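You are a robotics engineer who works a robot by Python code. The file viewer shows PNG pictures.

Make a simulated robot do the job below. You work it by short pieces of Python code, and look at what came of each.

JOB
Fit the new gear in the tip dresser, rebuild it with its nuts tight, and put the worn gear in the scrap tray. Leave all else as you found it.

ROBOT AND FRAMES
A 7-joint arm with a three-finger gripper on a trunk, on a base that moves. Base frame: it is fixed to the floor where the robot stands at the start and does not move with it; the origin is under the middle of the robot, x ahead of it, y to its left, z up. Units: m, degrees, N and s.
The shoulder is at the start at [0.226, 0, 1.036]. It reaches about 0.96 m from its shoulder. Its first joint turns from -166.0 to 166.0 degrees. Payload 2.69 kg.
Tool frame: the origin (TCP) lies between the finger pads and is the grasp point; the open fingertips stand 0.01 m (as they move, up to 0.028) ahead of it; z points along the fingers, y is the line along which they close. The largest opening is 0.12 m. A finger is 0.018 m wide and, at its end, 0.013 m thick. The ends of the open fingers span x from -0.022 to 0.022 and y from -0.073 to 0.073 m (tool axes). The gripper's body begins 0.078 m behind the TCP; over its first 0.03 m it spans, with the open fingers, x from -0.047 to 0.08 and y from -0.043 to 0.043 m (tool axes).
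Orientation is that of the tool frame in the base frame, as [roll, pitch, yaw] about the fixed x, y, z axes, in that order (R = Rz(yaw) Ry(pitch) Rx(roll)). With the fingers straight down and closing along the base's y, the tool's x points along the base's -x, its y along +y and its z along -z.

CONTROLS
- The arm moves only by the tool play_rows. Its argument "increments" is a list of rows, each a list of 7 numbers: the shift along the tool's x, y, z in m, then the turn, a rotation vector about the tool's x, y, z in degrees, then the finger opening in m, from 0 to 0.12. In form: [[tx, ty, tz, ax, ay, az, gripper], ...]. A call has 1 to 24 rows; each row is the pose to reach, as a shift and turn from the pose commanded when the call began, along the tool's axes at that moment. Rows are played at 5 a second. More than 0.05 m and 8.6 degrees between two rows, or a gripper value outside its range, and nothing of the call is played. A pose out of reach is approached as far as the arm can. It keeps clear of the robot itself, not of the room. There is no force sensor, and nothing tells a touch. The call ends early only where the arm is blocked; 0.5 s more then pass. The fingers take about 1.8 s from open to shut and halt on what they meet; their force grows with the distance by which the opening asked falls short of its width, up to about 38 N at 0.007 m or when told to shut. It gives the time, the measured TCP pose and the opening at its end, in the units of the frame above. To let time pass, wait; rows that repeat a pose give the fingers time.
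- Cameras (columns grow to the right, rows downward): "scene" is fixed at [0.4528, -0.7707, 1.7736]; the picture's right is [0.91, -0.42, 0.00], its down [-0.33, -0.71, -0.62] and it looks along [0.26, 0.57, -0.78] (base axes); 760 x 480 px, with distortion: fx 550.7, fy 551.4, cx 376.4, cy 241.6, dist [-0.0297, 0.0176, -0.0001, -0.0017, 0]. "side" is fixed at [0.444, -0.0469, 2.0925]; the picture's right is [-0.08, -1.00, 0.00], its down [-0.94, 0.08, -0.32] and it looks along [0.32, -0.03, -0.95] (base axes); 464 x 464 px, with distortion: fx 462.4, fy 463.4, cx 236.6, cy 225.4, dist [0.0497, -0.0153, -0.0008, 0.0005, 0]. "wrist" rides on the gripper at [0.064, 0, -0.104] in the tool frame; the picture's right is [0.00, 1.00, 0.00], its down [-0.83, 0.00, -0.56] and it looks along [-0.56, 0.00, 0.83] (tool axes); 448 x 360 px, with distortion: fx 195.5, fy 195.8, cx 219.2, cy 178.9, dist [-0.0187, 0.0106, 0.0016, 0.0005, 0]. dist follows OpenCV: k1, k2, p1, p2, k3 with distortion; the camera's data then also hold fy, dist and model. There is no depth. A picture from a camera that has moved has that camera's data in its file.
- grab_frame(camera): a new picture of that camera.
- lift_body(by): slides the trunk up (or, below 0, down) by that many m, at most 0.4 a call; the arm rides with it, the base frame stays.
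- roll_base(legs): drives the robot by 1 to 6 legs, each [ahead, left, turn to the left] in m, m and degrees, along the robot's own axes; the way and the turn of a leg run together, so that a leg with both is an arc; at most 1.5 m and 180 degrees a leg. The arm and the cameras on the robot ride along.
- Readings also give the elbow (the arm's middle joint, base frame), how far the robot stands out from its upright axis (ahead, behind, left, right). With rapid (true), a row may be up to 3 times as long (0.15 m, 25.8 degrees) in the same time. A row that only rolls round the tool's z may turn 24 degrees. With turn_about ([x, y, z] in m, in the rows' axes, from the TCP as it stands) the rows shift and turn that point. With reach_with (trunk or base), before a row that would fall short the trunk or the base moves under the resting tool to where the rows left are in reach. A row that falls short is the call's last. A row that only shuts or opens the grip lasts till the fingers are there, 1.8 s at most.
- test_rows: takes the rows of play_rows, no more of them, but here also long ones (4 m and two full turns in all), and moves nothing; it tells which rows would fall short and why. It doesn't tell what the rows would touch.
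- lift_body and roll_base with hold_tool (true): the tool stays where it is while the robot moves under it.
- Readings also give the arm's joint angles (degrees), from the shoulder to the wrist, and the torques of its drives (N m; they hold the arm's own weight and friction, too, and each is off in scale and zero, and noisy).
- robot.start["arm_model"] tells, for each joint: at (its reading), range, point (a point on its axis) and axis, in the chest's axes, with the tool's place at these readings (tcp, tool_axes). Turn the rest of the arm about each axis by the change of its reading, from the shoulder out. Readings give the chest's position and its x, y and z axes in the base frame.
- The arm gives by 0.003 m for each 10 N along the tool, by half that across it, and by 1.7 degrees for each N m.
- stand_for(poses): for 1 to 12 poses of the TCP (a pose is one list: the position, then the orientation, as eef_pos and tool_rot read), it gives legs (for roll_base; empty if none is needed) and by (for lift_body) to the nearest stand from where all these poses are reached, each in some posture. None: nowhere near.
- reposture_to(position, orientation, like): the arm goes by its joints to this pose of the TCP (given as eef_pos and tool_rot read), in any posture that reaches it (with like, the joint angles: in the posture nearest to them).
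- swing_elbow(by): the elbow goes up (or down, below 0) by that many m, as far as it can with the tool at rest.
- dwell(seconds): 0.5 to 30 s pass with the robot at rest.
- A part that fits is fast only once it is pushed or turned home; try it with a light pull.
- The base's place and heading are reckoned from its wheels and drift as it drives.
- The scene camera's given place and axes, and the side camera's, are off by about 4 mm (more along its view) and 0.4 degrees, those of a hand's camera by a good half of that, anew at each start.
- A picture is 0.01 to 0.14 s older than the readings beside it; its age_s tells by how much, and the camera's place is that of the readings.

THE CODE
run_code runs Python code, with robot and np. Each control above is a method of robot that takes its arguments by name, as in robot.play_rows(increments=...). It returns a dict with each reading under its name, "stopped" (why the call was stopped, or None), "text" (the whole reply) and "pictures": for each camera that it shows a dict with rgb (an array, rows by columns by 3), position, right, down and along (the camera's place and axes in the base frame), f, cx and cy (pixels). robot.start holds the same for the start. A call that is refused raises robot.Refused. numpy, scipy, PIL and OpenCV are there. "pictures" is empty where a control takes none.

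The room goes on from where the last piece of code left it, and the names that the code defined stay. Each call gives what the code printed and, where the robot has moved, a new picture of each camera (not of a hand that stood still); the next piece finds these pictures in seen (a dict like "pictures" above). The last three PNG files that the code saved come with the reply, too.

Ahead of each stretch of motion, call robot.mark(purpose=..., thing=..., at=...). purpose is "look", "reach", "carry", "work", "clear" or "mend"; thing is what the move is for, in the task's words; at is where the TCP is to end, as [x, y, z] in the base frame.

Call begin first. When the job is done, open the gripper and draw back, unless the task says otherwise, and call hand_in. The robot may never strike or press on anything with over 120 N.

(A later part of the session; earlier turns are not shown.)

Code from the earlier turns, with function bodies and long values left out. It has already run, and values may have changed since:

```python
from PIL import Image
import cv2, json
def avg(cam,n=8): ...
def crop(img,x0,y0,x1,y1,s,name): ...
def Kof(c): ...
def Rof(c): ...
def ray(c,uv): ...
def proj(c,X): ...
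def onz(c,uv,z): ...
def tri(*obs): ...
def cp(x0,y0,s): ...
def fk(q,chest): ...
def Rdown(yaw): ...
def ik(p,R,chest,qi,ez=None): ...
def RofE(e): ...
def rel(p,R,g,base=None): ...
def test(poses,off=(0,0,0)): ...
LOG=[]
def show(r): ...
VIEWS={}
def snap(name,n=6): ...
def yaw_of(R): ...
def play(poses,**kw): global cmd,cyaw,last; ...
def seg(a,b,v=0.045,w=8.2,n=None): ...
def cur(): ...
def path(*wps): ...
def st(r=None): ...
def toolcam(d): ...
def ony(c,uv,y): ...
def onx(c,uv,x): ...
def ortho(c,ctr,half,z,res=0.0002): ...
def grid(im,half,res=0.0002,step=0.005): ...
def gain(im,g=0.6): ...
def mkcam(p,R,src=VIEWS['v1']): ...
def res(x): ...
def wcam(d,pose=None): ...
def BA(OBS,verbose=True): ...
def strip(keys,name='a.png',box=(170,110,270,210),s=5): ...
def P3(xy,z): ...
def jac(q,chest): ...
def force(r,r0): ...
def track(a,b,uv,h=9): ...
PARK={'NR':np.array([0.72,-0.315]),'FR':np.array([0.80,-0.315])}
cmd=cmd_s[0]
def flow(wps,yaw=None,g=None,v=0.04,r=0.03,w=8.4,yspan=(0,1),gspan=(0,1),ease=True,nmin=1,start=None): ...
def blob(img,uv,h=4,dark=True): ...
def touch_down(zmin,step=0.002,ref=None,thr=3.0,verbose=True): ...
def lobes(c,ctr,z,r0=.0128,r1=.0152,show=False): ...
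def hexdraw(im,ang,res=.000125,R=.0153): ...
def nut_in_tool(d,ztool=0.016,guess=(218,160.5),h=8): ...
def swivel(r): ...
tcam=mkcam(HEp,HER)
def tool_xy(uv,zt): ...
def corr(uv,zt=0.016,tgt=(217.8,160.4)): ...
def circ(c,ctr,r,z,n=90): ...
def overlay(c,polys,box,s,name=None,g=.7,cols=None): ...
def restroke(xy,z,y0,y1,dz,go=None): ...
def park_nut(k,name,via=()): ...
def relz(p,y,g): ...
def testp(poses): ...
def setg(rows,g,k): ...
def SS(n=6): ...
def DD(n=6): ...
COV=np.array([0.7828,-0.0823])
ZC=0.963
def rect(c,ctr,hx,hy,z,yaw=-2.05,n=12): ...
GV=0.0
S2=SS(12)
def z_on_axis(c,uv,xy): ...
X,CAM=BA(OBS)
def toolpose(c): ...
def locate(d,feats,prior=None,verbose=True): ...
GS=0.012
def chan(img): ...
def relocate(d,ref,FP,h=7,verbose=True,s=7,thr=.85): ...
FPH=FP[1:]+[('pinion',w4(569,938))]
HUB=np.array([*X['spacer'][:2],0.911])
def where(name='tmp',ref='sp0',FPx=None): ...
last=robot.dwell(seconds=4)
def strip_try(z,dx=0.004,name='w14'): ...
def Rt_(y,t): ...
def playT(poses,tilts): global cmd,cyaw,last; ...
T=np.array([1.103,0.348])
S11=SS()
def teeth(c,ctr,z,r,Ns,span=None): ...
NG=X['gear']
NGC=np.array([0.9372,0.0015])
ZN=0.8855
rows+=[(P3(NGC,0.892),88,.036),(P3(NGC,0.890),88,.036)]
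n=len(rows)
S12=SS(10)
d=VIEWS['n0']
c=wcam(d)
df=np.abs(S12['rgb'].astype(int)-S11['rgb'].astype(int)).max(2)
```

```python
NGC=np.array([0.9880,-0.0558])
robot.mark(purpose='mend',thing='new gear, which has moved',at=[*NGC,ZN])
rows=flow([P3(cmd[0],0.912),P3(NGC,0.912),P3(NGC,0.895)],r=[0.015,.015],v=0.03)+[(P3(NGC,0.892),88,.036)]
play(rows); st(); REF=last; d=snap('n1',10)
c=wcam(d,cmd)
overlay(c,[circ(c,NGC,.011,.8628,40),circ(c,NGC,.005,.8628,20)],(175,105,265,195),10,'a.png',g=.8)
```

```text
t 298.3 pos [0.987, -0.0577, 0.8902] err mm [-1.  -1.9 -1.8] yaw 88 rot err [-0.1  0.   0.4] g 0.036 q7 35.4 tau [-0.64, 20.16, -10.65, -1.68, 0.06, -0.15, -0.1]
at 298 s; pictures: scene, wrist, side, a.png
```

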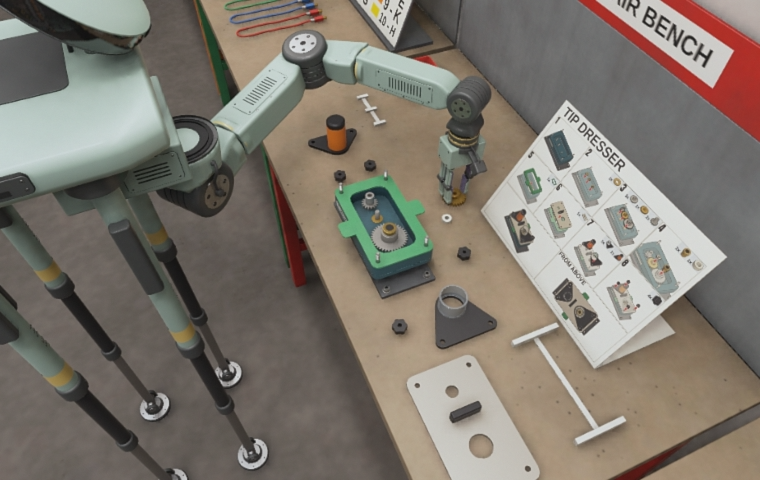

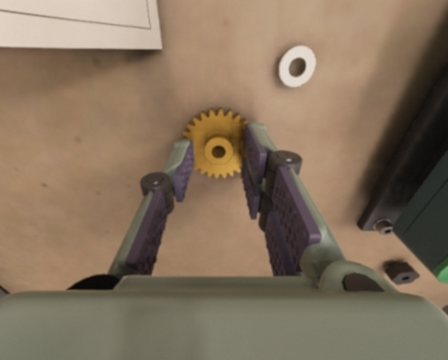

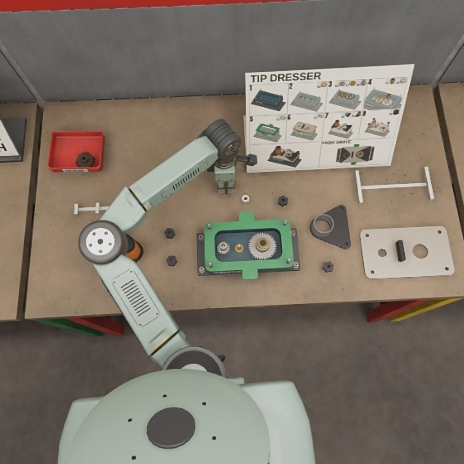

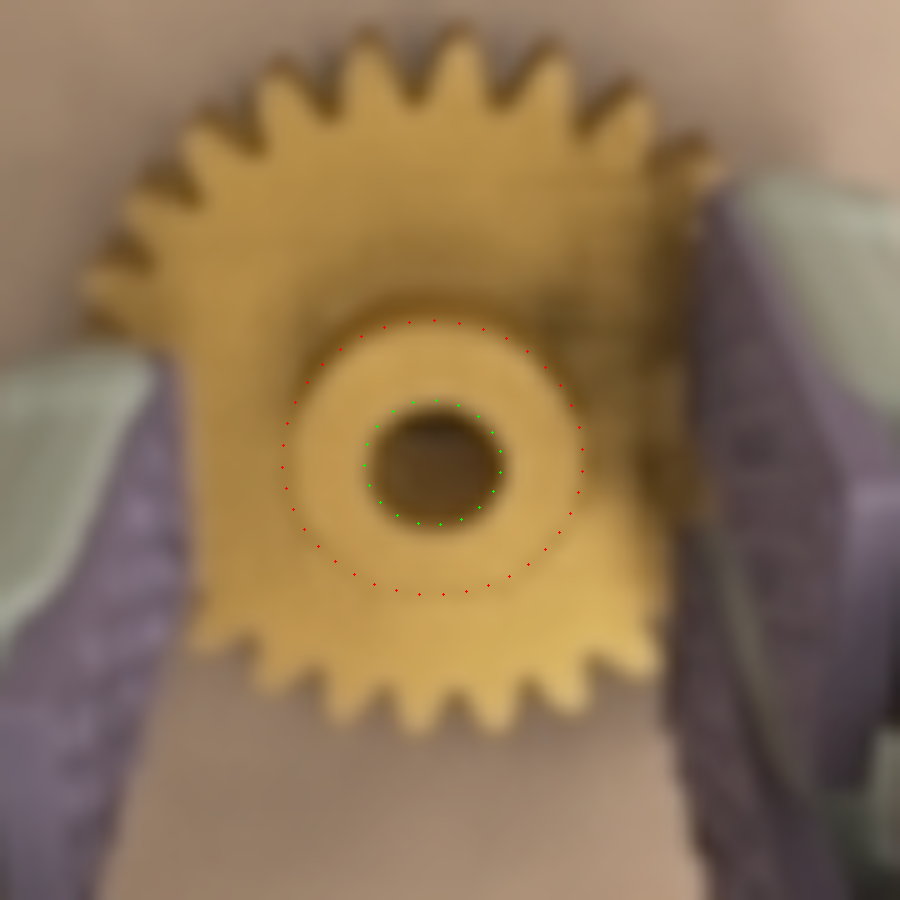

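```python
NGC=NGC+[-0.0003,0.0003]
play([(P3(NGC,0.888),85,.036),(P3(NGC,0.886),84.5,.036)]); st(); F=force(last,REF); print(F)
if F[2]>-1.5:
    play([(P3(NGC,0.8848),84.5,.036)]); st(); F=force(last,REF); print(F)
d=snap('n2'); strip(['w0','n2'],box=(175,105,265,195),s=7)
```

```text
t 299.0 pos [0.9856, -0.0558, 0.8869] err mm [-2.1 -0.3  0.9] yaw 84.5 rot err [-0.1 -0.1  0.3] g 0.0354 q7 38.8 tau [-0.24, 19.32, -9.3, -2.14, 0.15, -0.14, -0.06]
[ 0.7  0.1 -2.9]
at 299 s; pictures: scene, wrist, side, a.png
```

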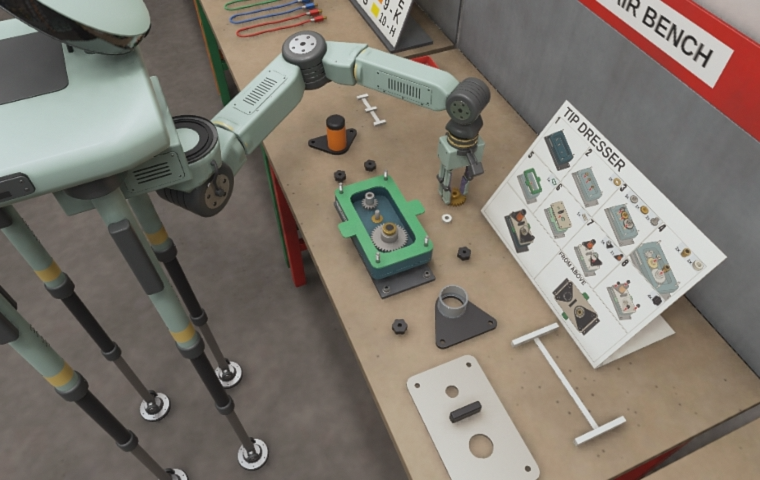

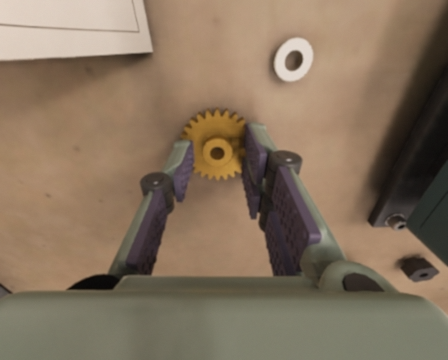

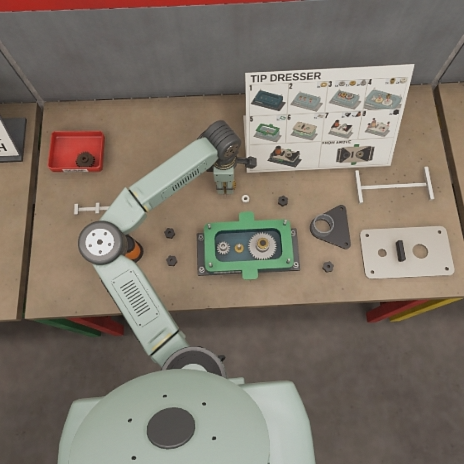

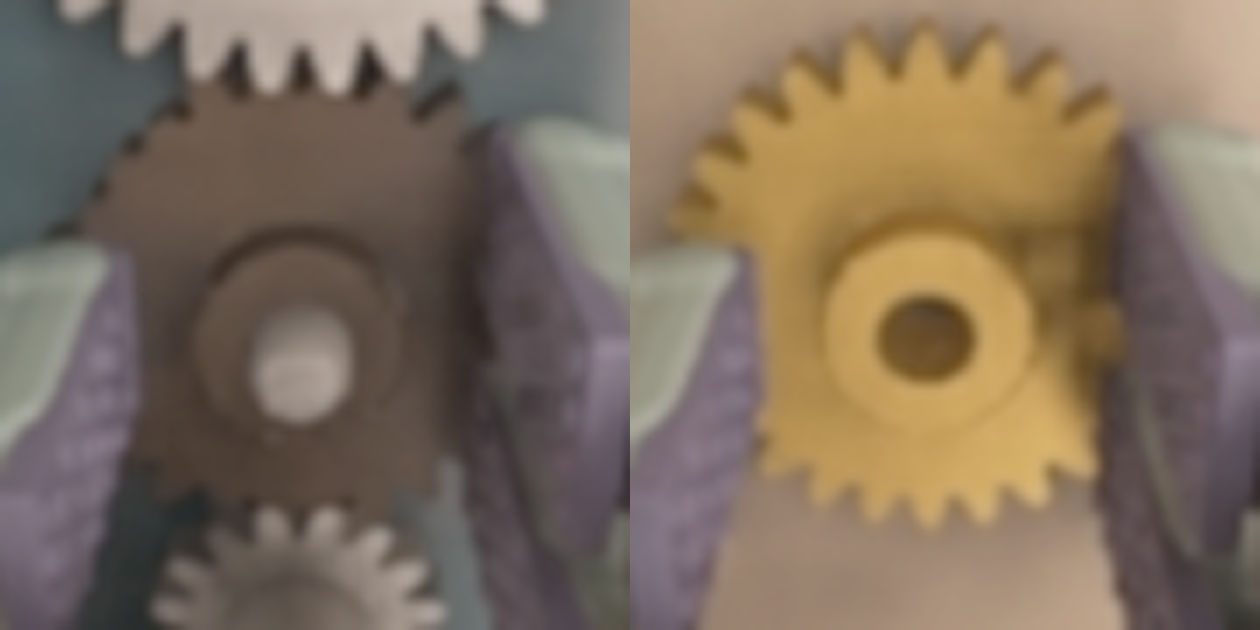

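```python
p=P3(NGC+[0,-0.0006],0.8867)
play([(p,84.5,.036),(p,84.5,GS)]); st(); d=snap('n3')
robot.mark(purpose='carry',thing='new gear',at=[0.7821,-0.0789,0.934])
PINC=np.array([0.7836,-0.0770])
rows=[(p+[0,0,.008],84.5,GS)]
rows+=flow([P3(p,1.0),P3(PINC,1.0),P3(PINC,0.966)],yaw=88,r=[0.05,.025],v=0.035,start=rows[-1])+[(P3(PINC,0.962),88,GS),(P3(PINC,0.9595),88,GS)]
play(rows); st(); REF=last; pt,Rt=where('n4'); print(pt,pt-cmd[0])
Image.fromarray(np.hstack([cv2.resize(gain(VIEWS[k]['rgb'],.6)[130:180,195:245],None,fx=10,fy=10,interpolation=cv2.INTER_LANCZOS4) for k in('w5','n3','n4')])).save('b.png')
crop(gain(SS()['rgb'],.7),350,180,410,240,16,'a.png')
```

```text
t 300.4 pos [0.986, -0.057, 0.8864] err mm [-1.7 -0.9 -0.3] yaw 84.5 rot err [-0.  -0.1  0.3] g 0.0204 q7 38.8 tau [-0.36, 20.1, -10.41, -1.62, 0.03, -0.05, -0.11]
t 303.9 pos [0.7834, -0.0772, 0.9601] err mm [-0.2 -0.2  0.6] yaw 88 rot err [0.  0.1 0.3] g 0.0204 q7 10.2 tau [-0.45, 13.85, -8.83, -4.07, -0.09, -0.02, -0.08]
[ 0.7831 -0.0789  0.9602] [-0.0005 -0.0019  0.0007]
at 304 s; pictures: scene, wrist, side, b.png, a.png
```

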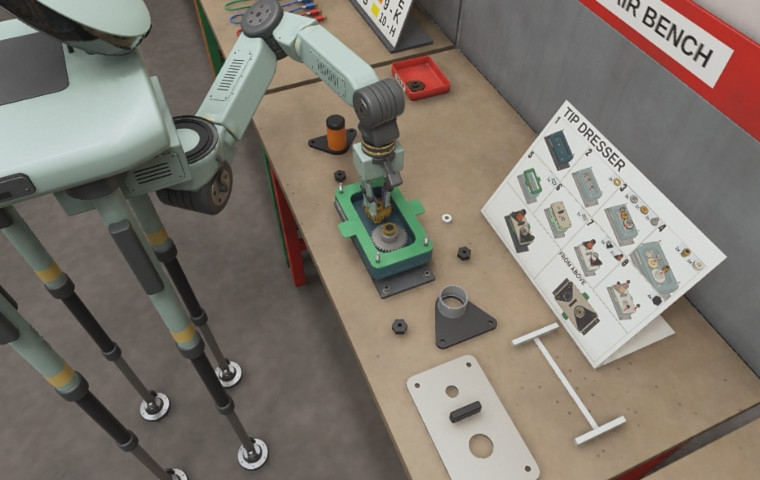

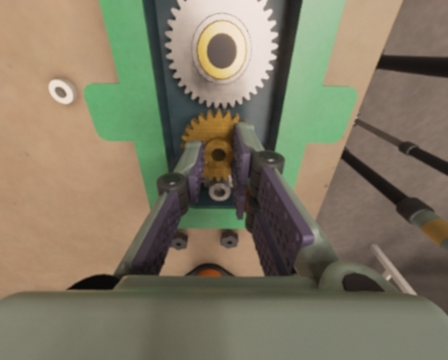

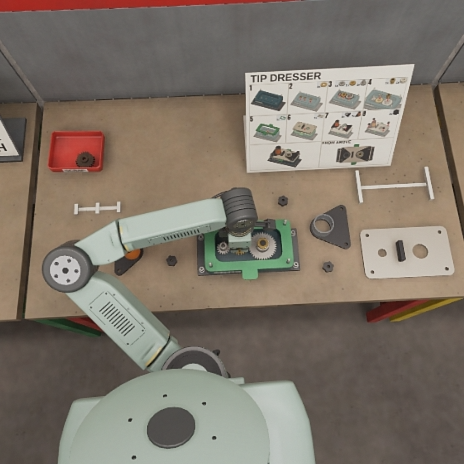

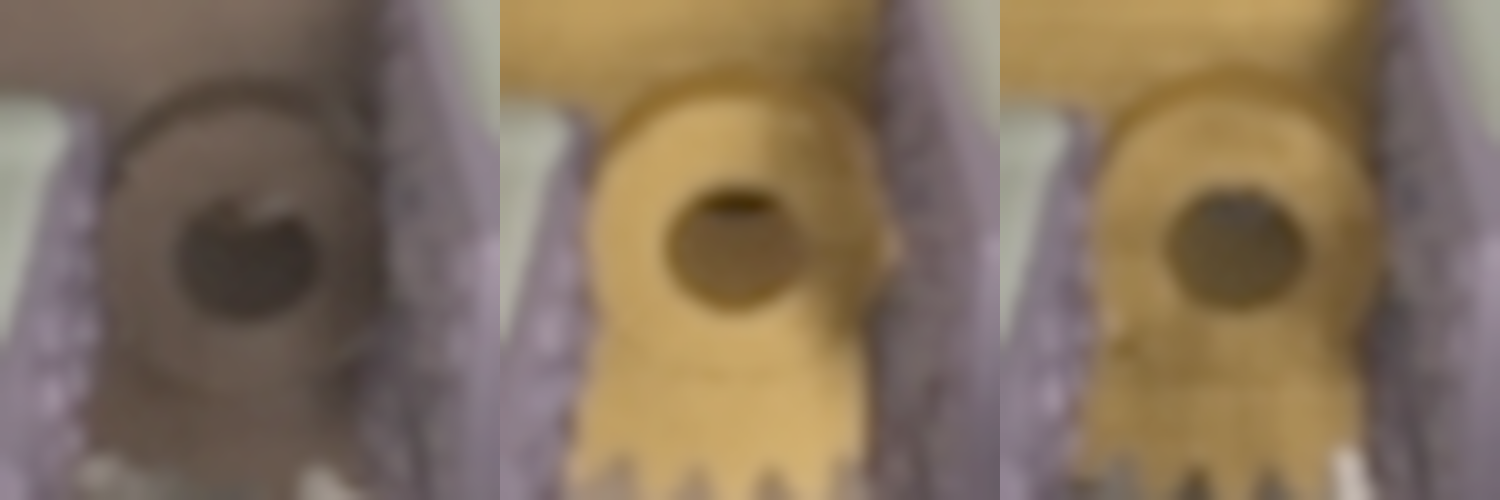

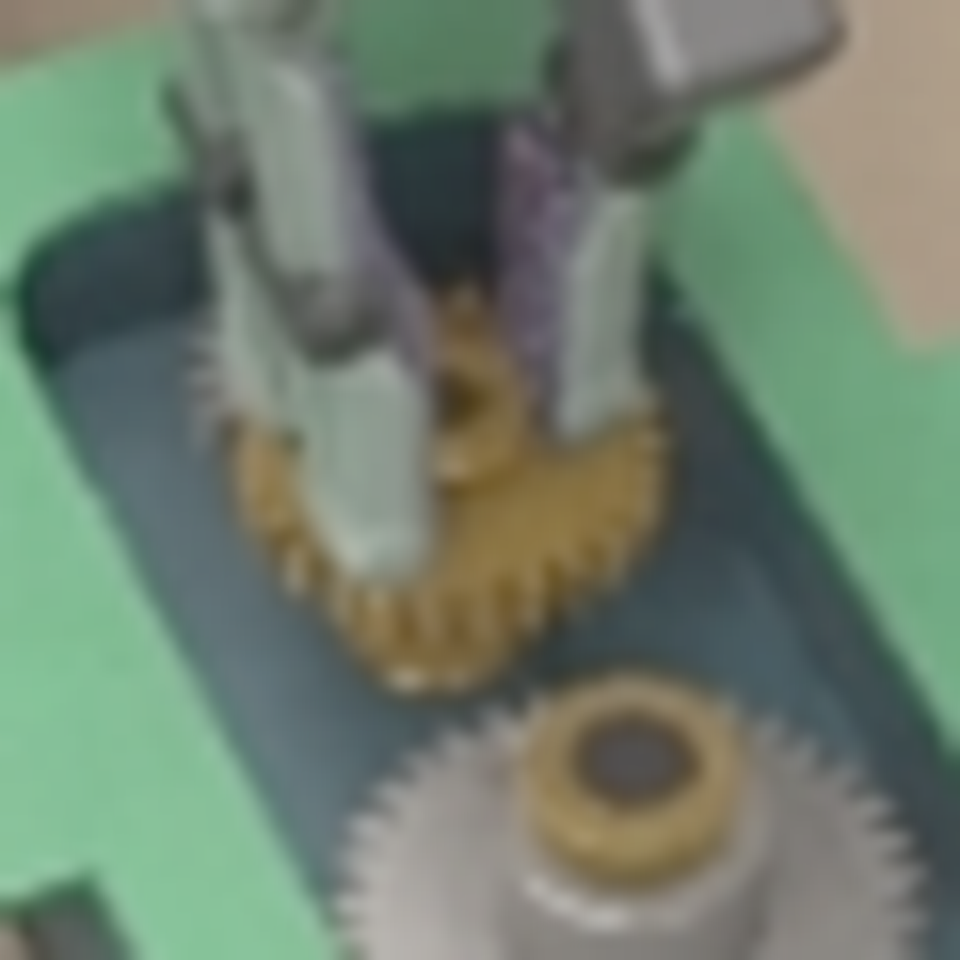

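```python
GIN2=np.array([0.0002,-0.0001,0.038])
PINC=PINC+[-0.0011,0.0005]
play([(P3(PINC,0.9585),88,GS),(P3(PINC,0.9578),88,GS)]); pt,Rt=where('n5'); foot=pt+Rt@GIN2; print(foot); REF=last
e=HUB[:2]-foot[:2]
if np.linalg.norm(e)<0.001:
    PINC=PINC+0.6*e
    play([(P3(PINC,0.955),88,GS),(P3(PINC,0.9525),88,GS)]); F=force(last,REF); pt,Rt=where('n6'); print(F,pt+Rt@GIN2)
    if F[2]>-4:
        play(seg(cur(),(P3(PINC,0.943),88,GS),n=2)+[(P3(PINC,0.9395),88,GS)]); F=force(last,REF); print(F,last['eef_pos'])
        if F[2]>-4:
            play([(P3(PINC,0.936),88,GS),(P3(PINC,0.9325),88,GS)]); F=force(last,REF); print(F,last['eef_pos'])
            d=snap('n7'); c,pt,Rt=relocate(d,VIEWS['sp1'],FPH); strip(['w1','n7'],box=(170,95,270,205),s=7)
```

```text
[ 0.7818 -0.0785  0.9206]
[ 0.7 -0.2 -2.2] [ 0.7821 -0.0787  0.9155]
[-0.1  0.3  0.2] [0.781, -0.0767, 0.9394]
[-0.2 -0.2 -4.3] [0.7816, -0.0786, 0.934]
6 of 6 features
tool at [ 0.7821 -0.0784  0.9339] minus cmd (mm) [-0.3 -1.9  1.4] rot [-0.07 -0.03  0.1 ] rms 0.72
at 307 s; pictures: scene, wrist, side, a.png
```

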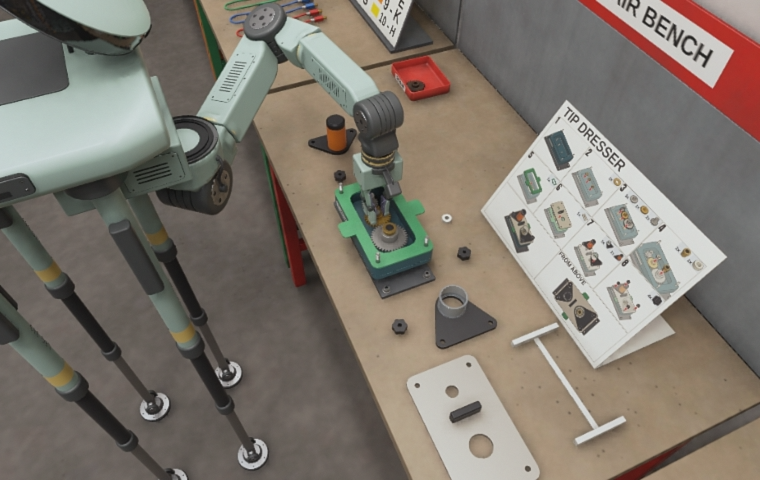

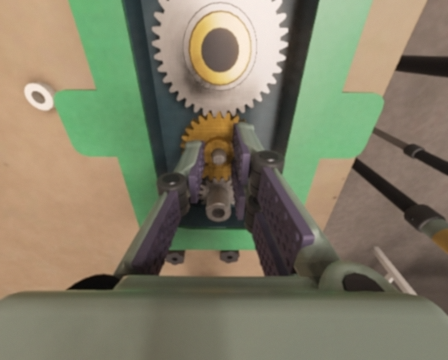

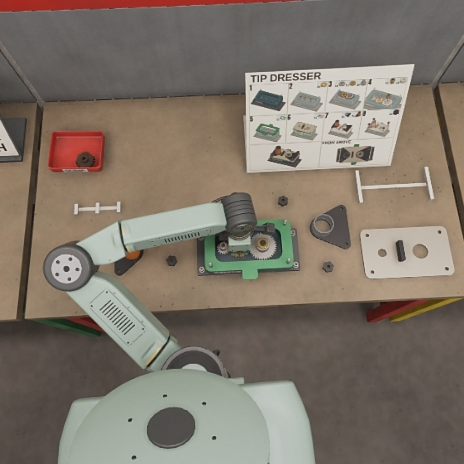

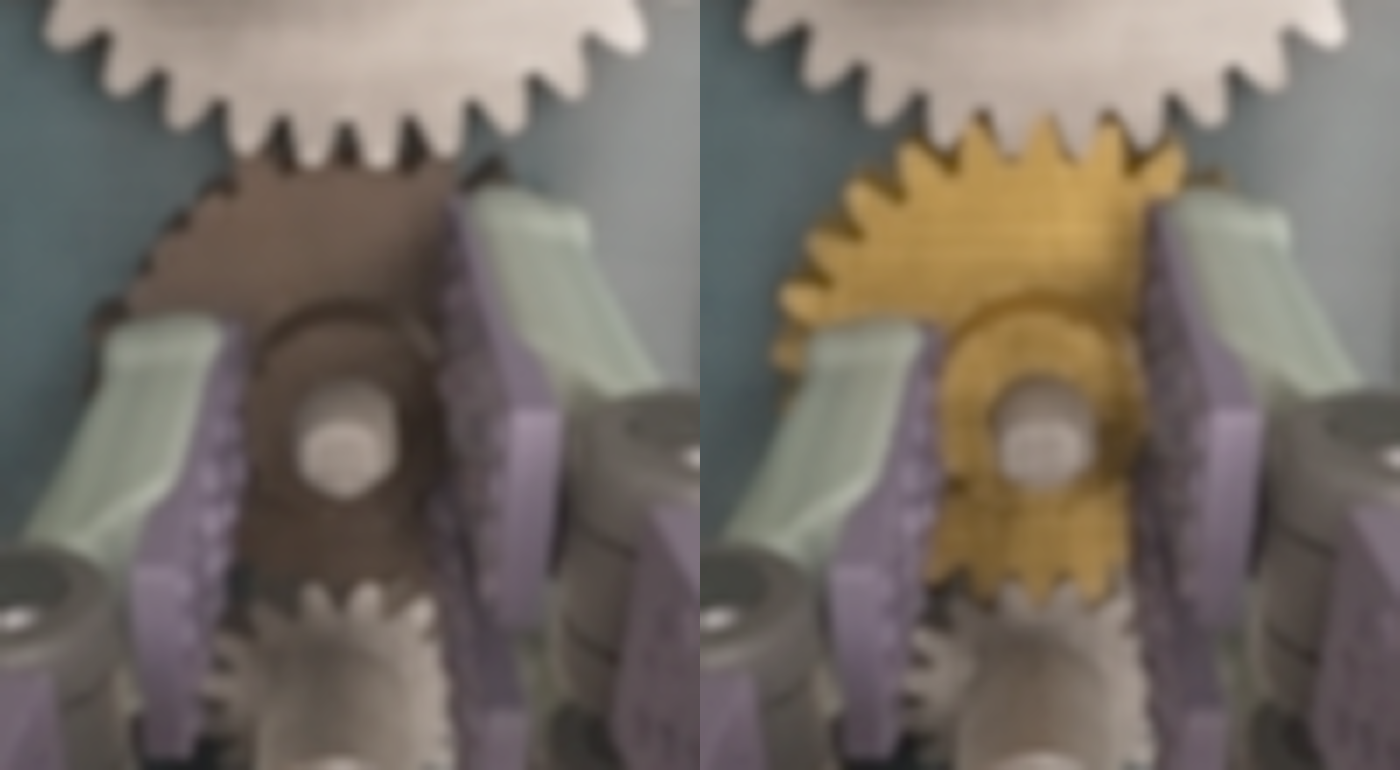

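```python
robot.mark(purpose='clear',thing='new gear',at=[*PINC,0.98])
play([(P3(PINC,0.9334),88,GS),(P3(PINC,0.9334),88,.036)]); snap('n8')
robot.mark(purpose='reach',thing='spacer',at=[*PARK['S'],0.8778])
rows=[(P3(PINC,0.945),88,.036)]
rows+=flow([P3(PINC,0.985),P3(PARK['S'],0.985),P3(PARK['S'],0.888)],r=[0.025,0.035],v=0.035,start=rows[-1])+[(P3(PARK['S'],0.883),88,.036),(P3(PARK['S'],0.8815),88,.036)]
play(rows); st(); REF=last; d=snap('sq0')
strip(['sp6','sq0'],box=(175,105,265,195),s=7)
crop(gain(SS()['rgb'],.7),340,185,420,260,12,'b.png')
```

```text
t 310.7 pos [0.9387, -0.1105, 0.8819] err mm [-1.3 -0.5  0.4] yaw 88 rot err [-0.  -0.1  0.3] g 0.036 q7 25.0 tau [-0.43, 18.33, -10.39, -2.25, 0.03, -0.18, 0.02]
at 311 s; pictures: scene, wrist, side, a.png, b.png
```

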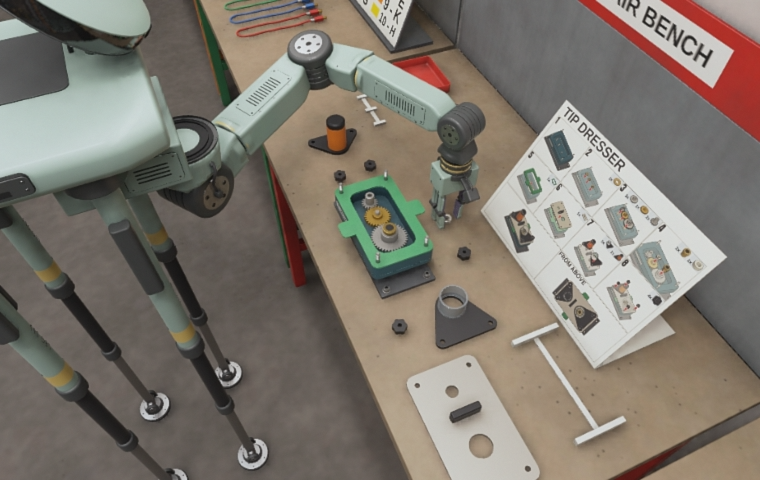

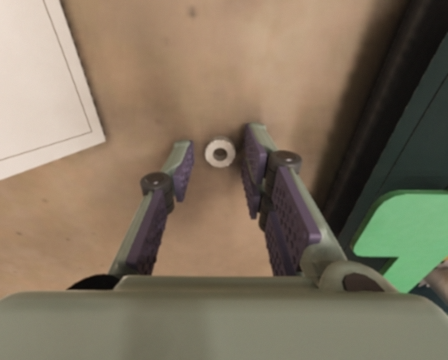

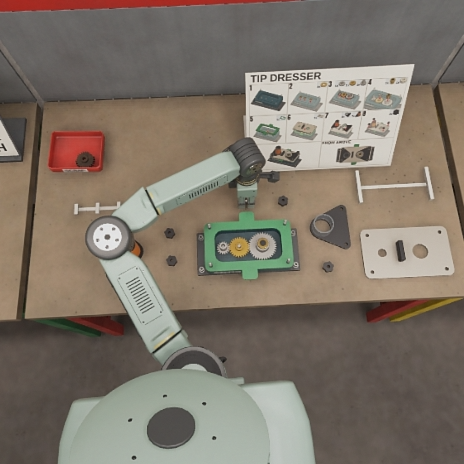

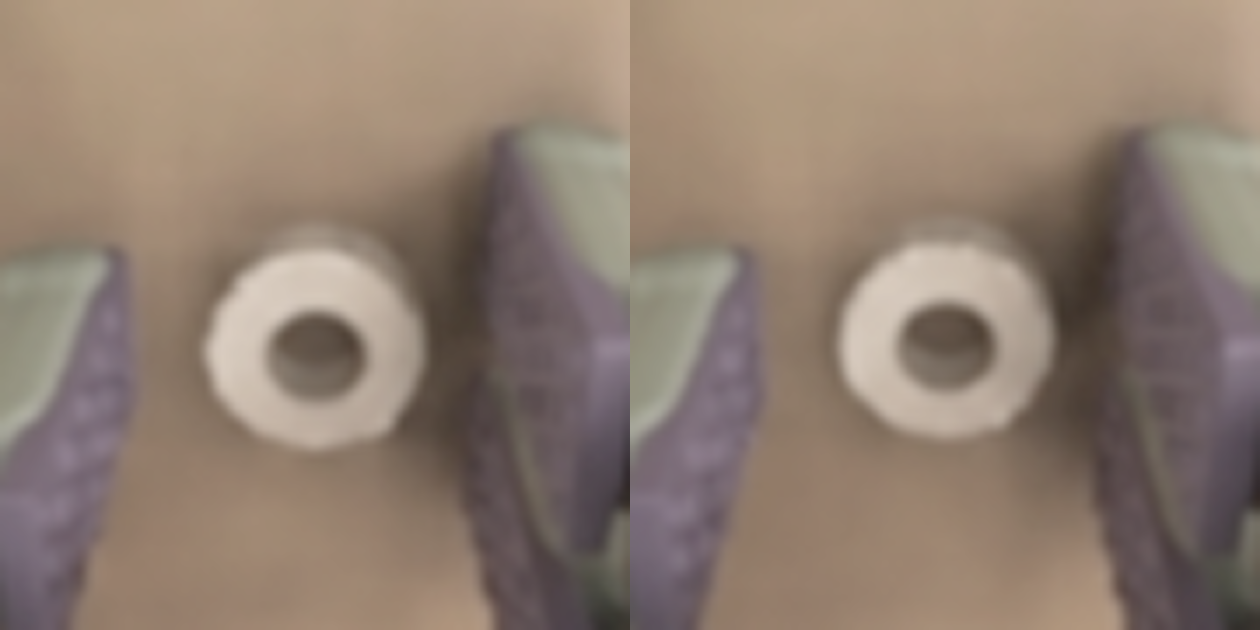

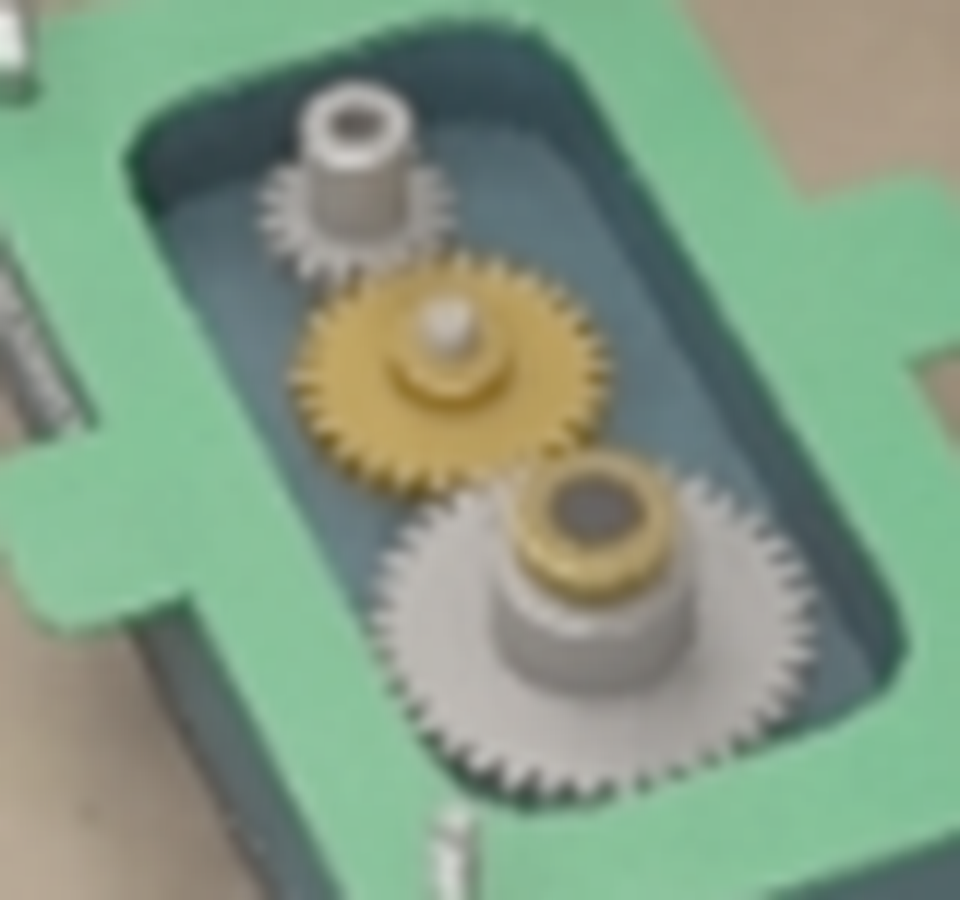

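```python
p=P3(PARK['S']+[0,0.0003],0.8782)
play([(p,88,.036),(p,88,GS)]); st(); d=snap('sq1')
robot.mark(purpose='carry',thing='spacer',at=[0.7821,-0.0785,0.94])
PINC=np.array([0.7830,-0.0768])
rows=[(p+[0,0,.008],88,GS)]
rows+=flow([P3(p,0.99),P3(PINC,0.99),P3(PINC,0.960)],r=[0.035,.025],v=0.035,start=rows[-1])+[(P3(PINC,0.955),88,GS),(P3(PINC,0.9525),88,GS)]
play(rows); st(); REF=last; pt,Rt=where('sq2'); print(pt,pt-cmd[0])
Image.fromarray(np.hstack([cv2.resize(gain(VIEWS[k]['rgb'],.6)[130:180,195:245],None,fx=10,fy=10,interpolation=cv2.INTER_LANCZOS4) for k in('sp4','sq1','sq2')])).save('b.png')
```

```text
t 312.1 pos [0.9386, -0.1091, 0.8779] err mm [-1.4  0.6 -0.3] yaw 88 rot err [-0.  -0.   0.3] g 0.0206 q7 24.9 tau [-0.6, 18.57, -10.45, -1.6, 0.06, -0.11, -0.07]
t 315.2 pos [0.7818, -0.0766, 0.9519] err mm [-1.2  0.2 -0.6] yaw 88 rot err [-0.  -0.   0.3] g 0.0206 q7 10.0 tau [-0.76, 12.85, -8.62, -3.47, 0.05, -0.24, -0.09]
[ 0.7816 -0.0779  0.9524] [-0.0014 -0.0011 -0.0001]
at 315 s; pictures: scene, wrist, side, b.png
```

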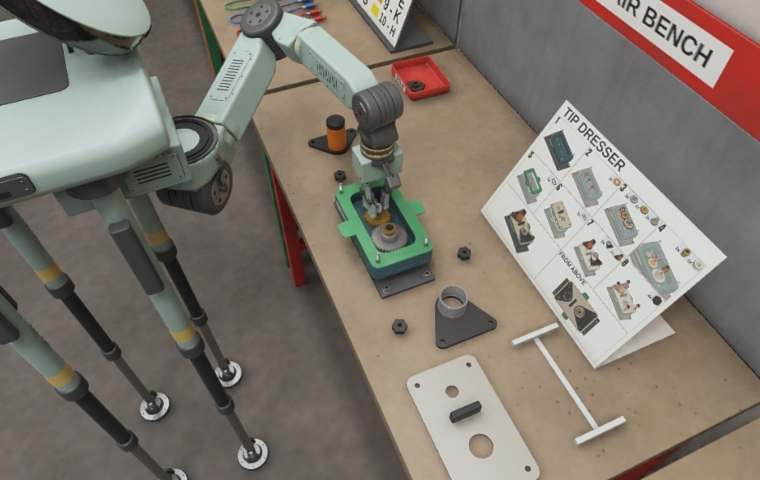

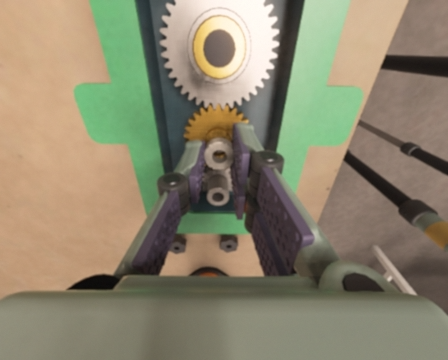

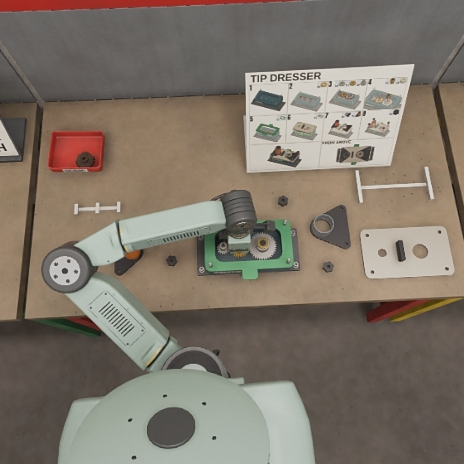

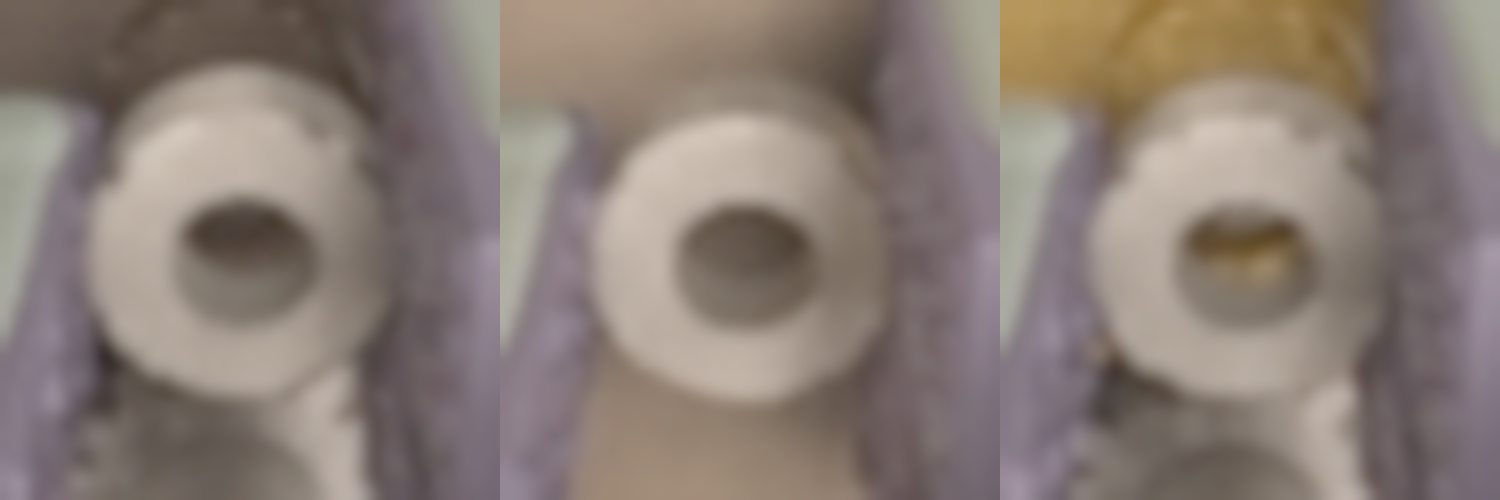

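```python
SIN=tool_xy((218.9,156.0),0.0215); SIN[2]=.0295; print(SIN,pt+Rt@SIN)
PINC=PINC+0.9*(HUB[:2]-(pt+Rt@SIN)[:2])
play([(P3(PINC,0.951),88,GS),(P3(PINC,0.950),88,GS)]); pt,Rt=where('sq3'); foot=pt+Rt@SIN; print(foot); REF=last
e=HUB[:2]-foot[:2]
if np.linalg.norm(e)<0.0009:
    PINC=PINC+.5*e
    play([(P3(PINC,0.947),88,GS),(P3(PINC,0.944),88,GS)]); F=force(last,REF); print(F,last['eef_pos'])
    if F[2]>-4:
        play([(P3(PINC,0.941),88,GS),(P3(PINC,0.939),88,GS)]); F=force(last,REF); print(F,last['eef_pos'])
    d=snap('sq4'); c,pt,Rt=relocate(d,VIEWS['sp1'],FPH); strip(['sp3','sq4'],box=(175,100,265,200),s=8)
```

```text
[-0.0002  0.0009  0.0295] [ 0.7809 -0.0776  0.9229]
[ 0.7817 -0.0791  0.9208]
[-0.3  0.2 -1.6] [0.783, -0.0781, 0.9448]
[-0.5 -0.1 -6.8] [0.7826, -0.0784, 0.9407]
6 of 6 features
tool at [ 0.783  -0.0788  0.9417] minus cmd (mm) [-0.7 -1.5  2.7] rot [-0.15  0.01  0.21] rms 0.74
at 317 s; pictures: scene, wrist, side, a.png
```

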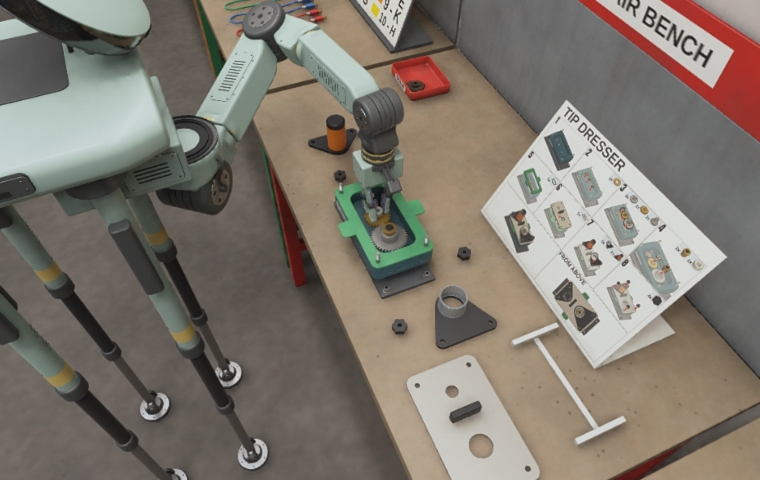

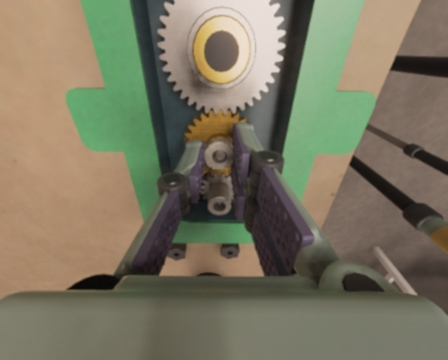

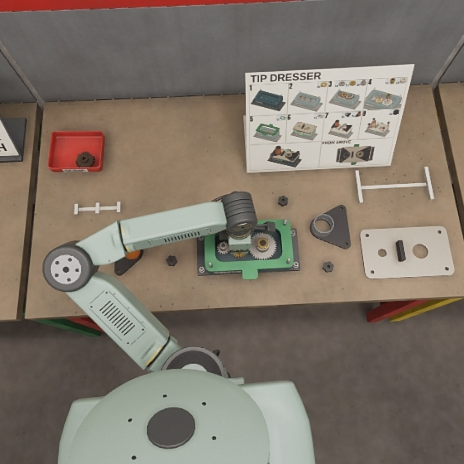

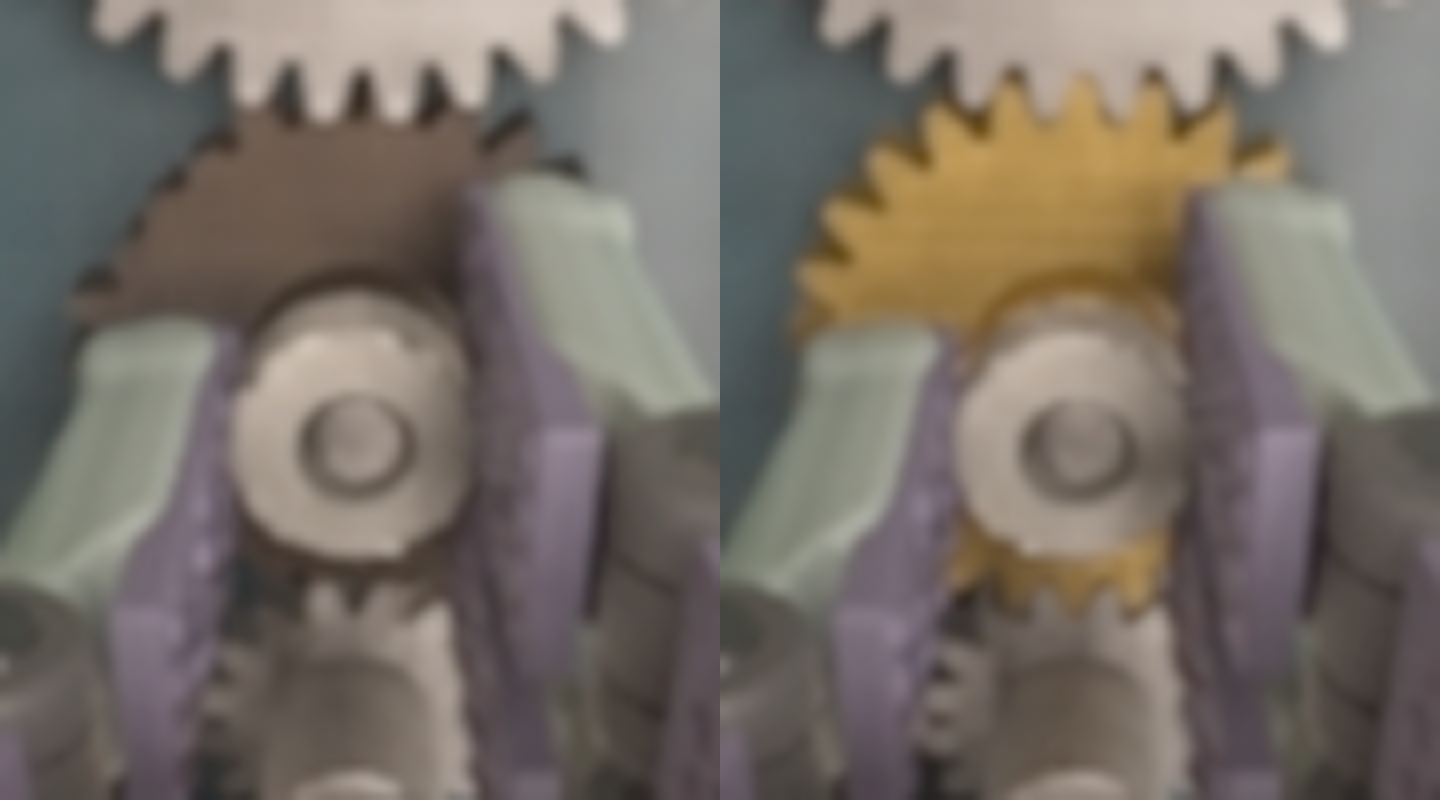

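```python
robot.mark(purpose='clear',thing='spacer',at=[*PINC,0.99])
play([(P3(PINC,0.9405),88,GS),(P3(PINC,0.9405),88,.036)]); snap('sq5')
robot.mark(purpose='reach',thing='cover',at=[*PARK['C'],0.888])
rows=[(P3(PINC,0.952),88,.036)]
rows+=flow([P3(PINC,1.0),P3(PARK['C'],0.995),P3(PARK['C'],0.902)],yaw=-2,r=[0.03,0.06],start=rows[-1],yspan=(.12,.9))+[(P3(PARK['C'],0.893),-2,.036),(P3(PARK['C'],0.8885),-2,.036)]
print(len(rows)); play(rows); st(); REF=last; d=snap('cq0'); print(last['elbow'])
Image.fromarray(np.vstack([cv2.resize(VIEWS[k]['rgb'][0:280],None,fx=2.2,fy=2.2,interpolation=cv2.INTER_CUBIC) for k in('c6','cq0')])).save('a.png')
S13=SS(10); Image.fromarray(np.hstack([overlay(S_,[],(352,190,408,255),12,g=.7) for S_ in(S2,S13)])).save('b.png')
HOLES=[(26,71),(349,74),(88,200),(143,146)]
print(track(VIEWS['c6']['rgb'],d['rgb'],HOLES,9)-np.array(HOLES))
```

```text
22
t 322.9 pos [0.7452, -0.5166, 0.8887] err mm [ 0.2 -1.6  0.2] yaw -2 rot err [0.  0.1 0.1] g 0.0361 q7 85.4 tau [-0.25, 25.02, -9.53, -1.13, -0.1, -0.12, -0.15]
[0.7526, -0.1538, 1.1005]
[[-1.1217 -1.611 ]
 [ 0.4637 -1.5326]
 [-0.4435 -1.0485]
 [ 0.0094 -0.7698]]
at 323 s; pictures: scene, wrist, side, a.png, b.png
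```

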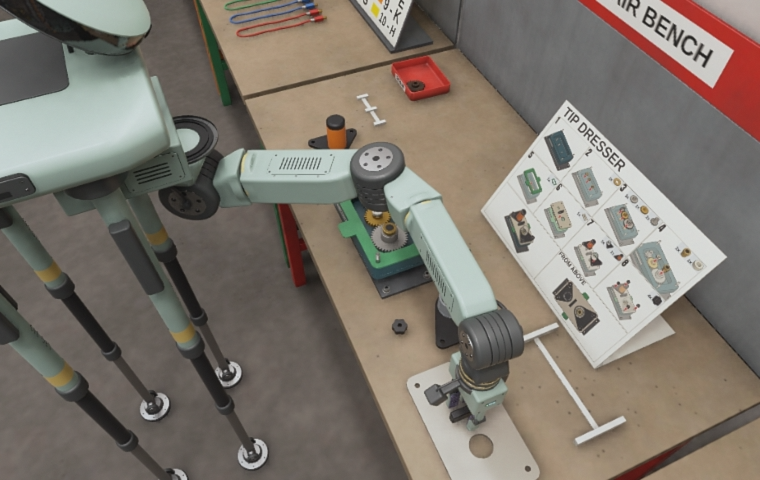

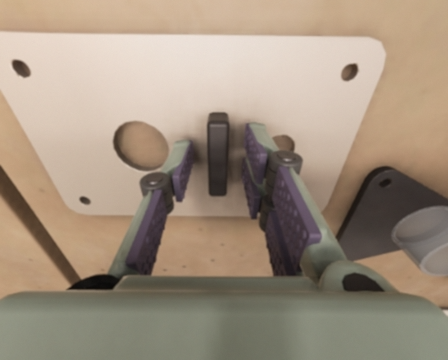

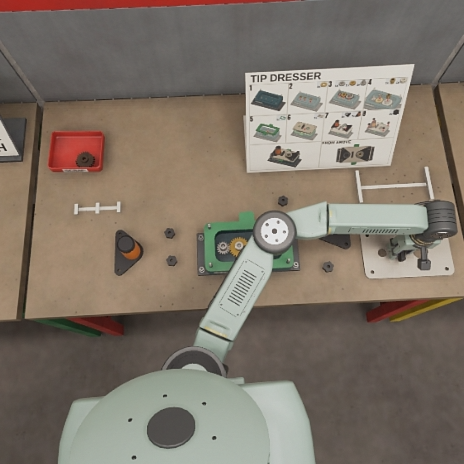

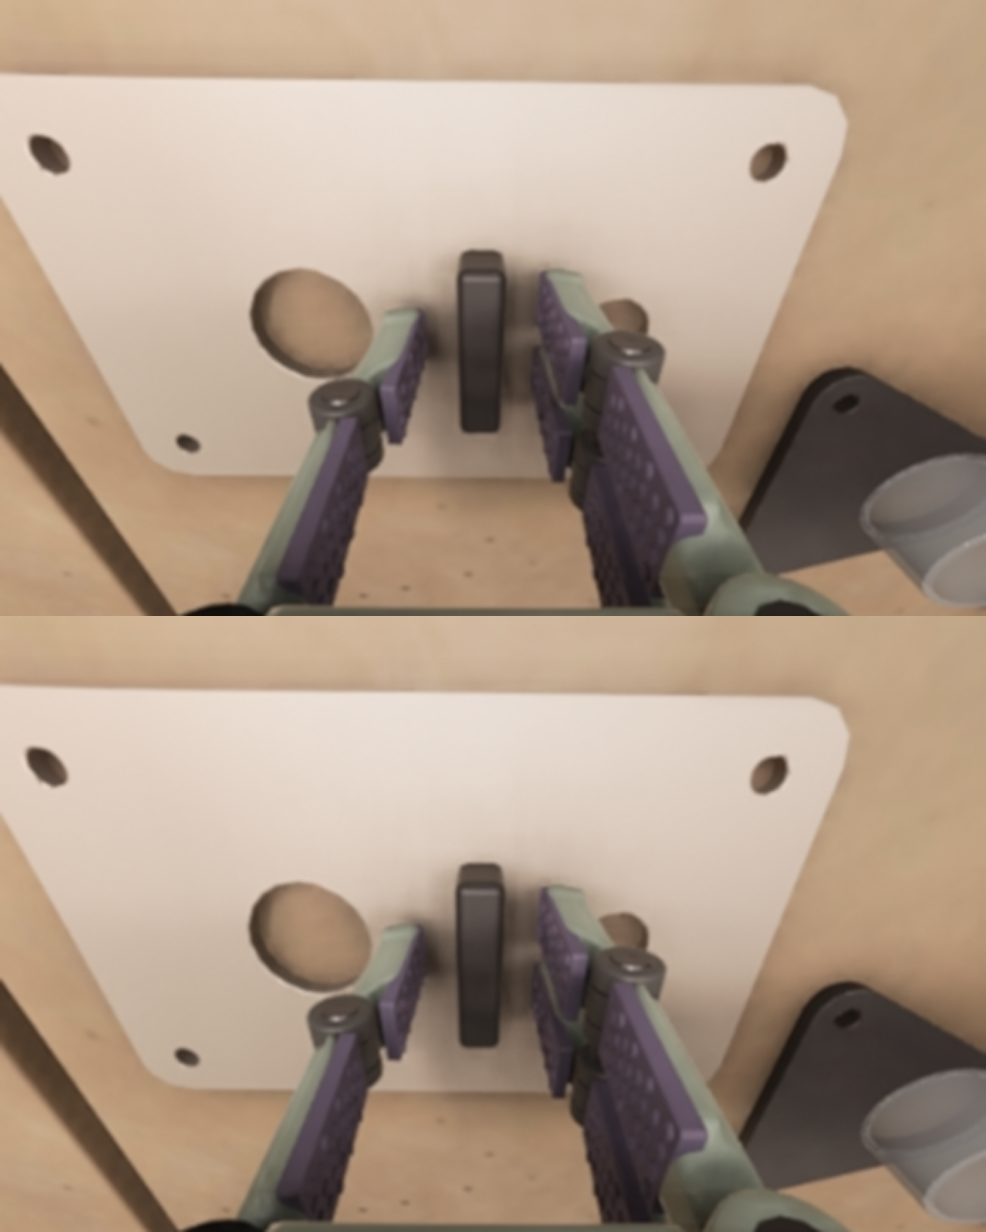

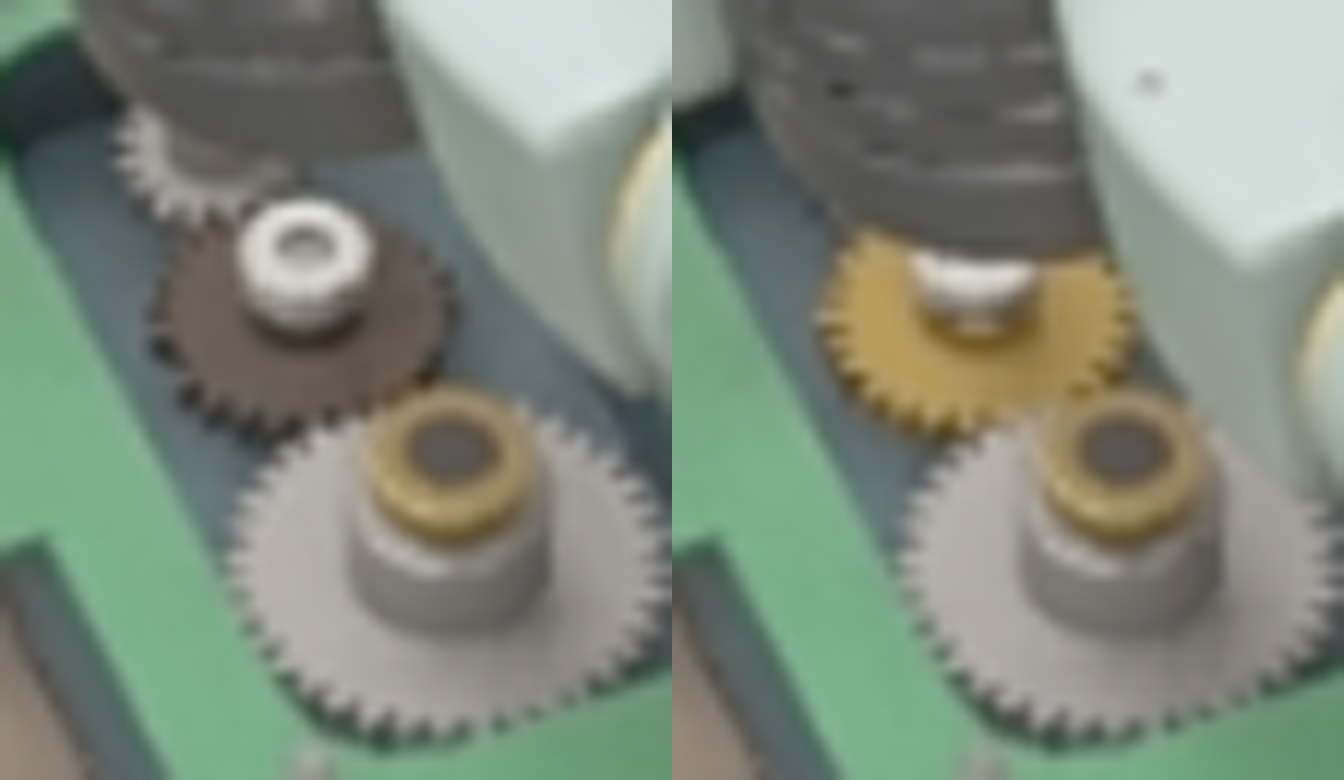

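```python
p=P3(PARK['C']+[-0.0005,0],0.8888)
play([(p,-2,.036),(p,-2,GV)]); st(); snap('cq1')
robot.mark(purpose='carry',thing='cover',at=[*COV,ZC])
rows=[(p+[0,0,.006],-2,GV),(p+[0,0,.018],-2,GV)]
rows+=flow([P3(p,1.025),P3(COV,1.025),P3(COV,1.002)],r=[0.05,.022],v=0.035,start=rows[-1])
print(len(rows)); play(rows); play([(P3(COV,0.998),-2,GV),(P3(COV,0.995),-2,GV)]); st(); REF=last; d=snap('cq2',10)
Image.fromarray(np.vstack([cv2.resize(VIEWS[k]['rgb'][0:280],None,fx=2.6,fy=2.6,interpolation=cv2.INTER_CUBIC) for k in('c3','cq2')])).save('a.png')
print(track(VIEWS['c3']['rgb'],d['rgb'],HOLES,9)-np.array(HOLES))
```

```text
t 323.9 pos [0.7444, -0.5167, 0.8891] err mm [-0.1 -1.7  0.3] yaw -2 rot err [0.  0.1 0.1] g 0.0141 q7 85.3 tau [-0.03, 24.46, -9.33, -1.5, 0.18, -0.22, -0.11]
23
t 330.0 pos [0.7815, -0.082, 0.9948] err mm [-1.3  0.3 -0.2] yaw -2 rot err [ 0.2 -0.   0.1] g 0.0141 q7 97.0 tau [0.15, 14.96, -10.75, -4.16, 0.04, -0.23, -0.03]
[[-3.7447  0.1776]
 [-0.6046  0.2467]
 [-2.0576  1.8492]
 [-0.5182 -0.0148]]
at 330 s; pictures: scene, wrist, side, a.png
```

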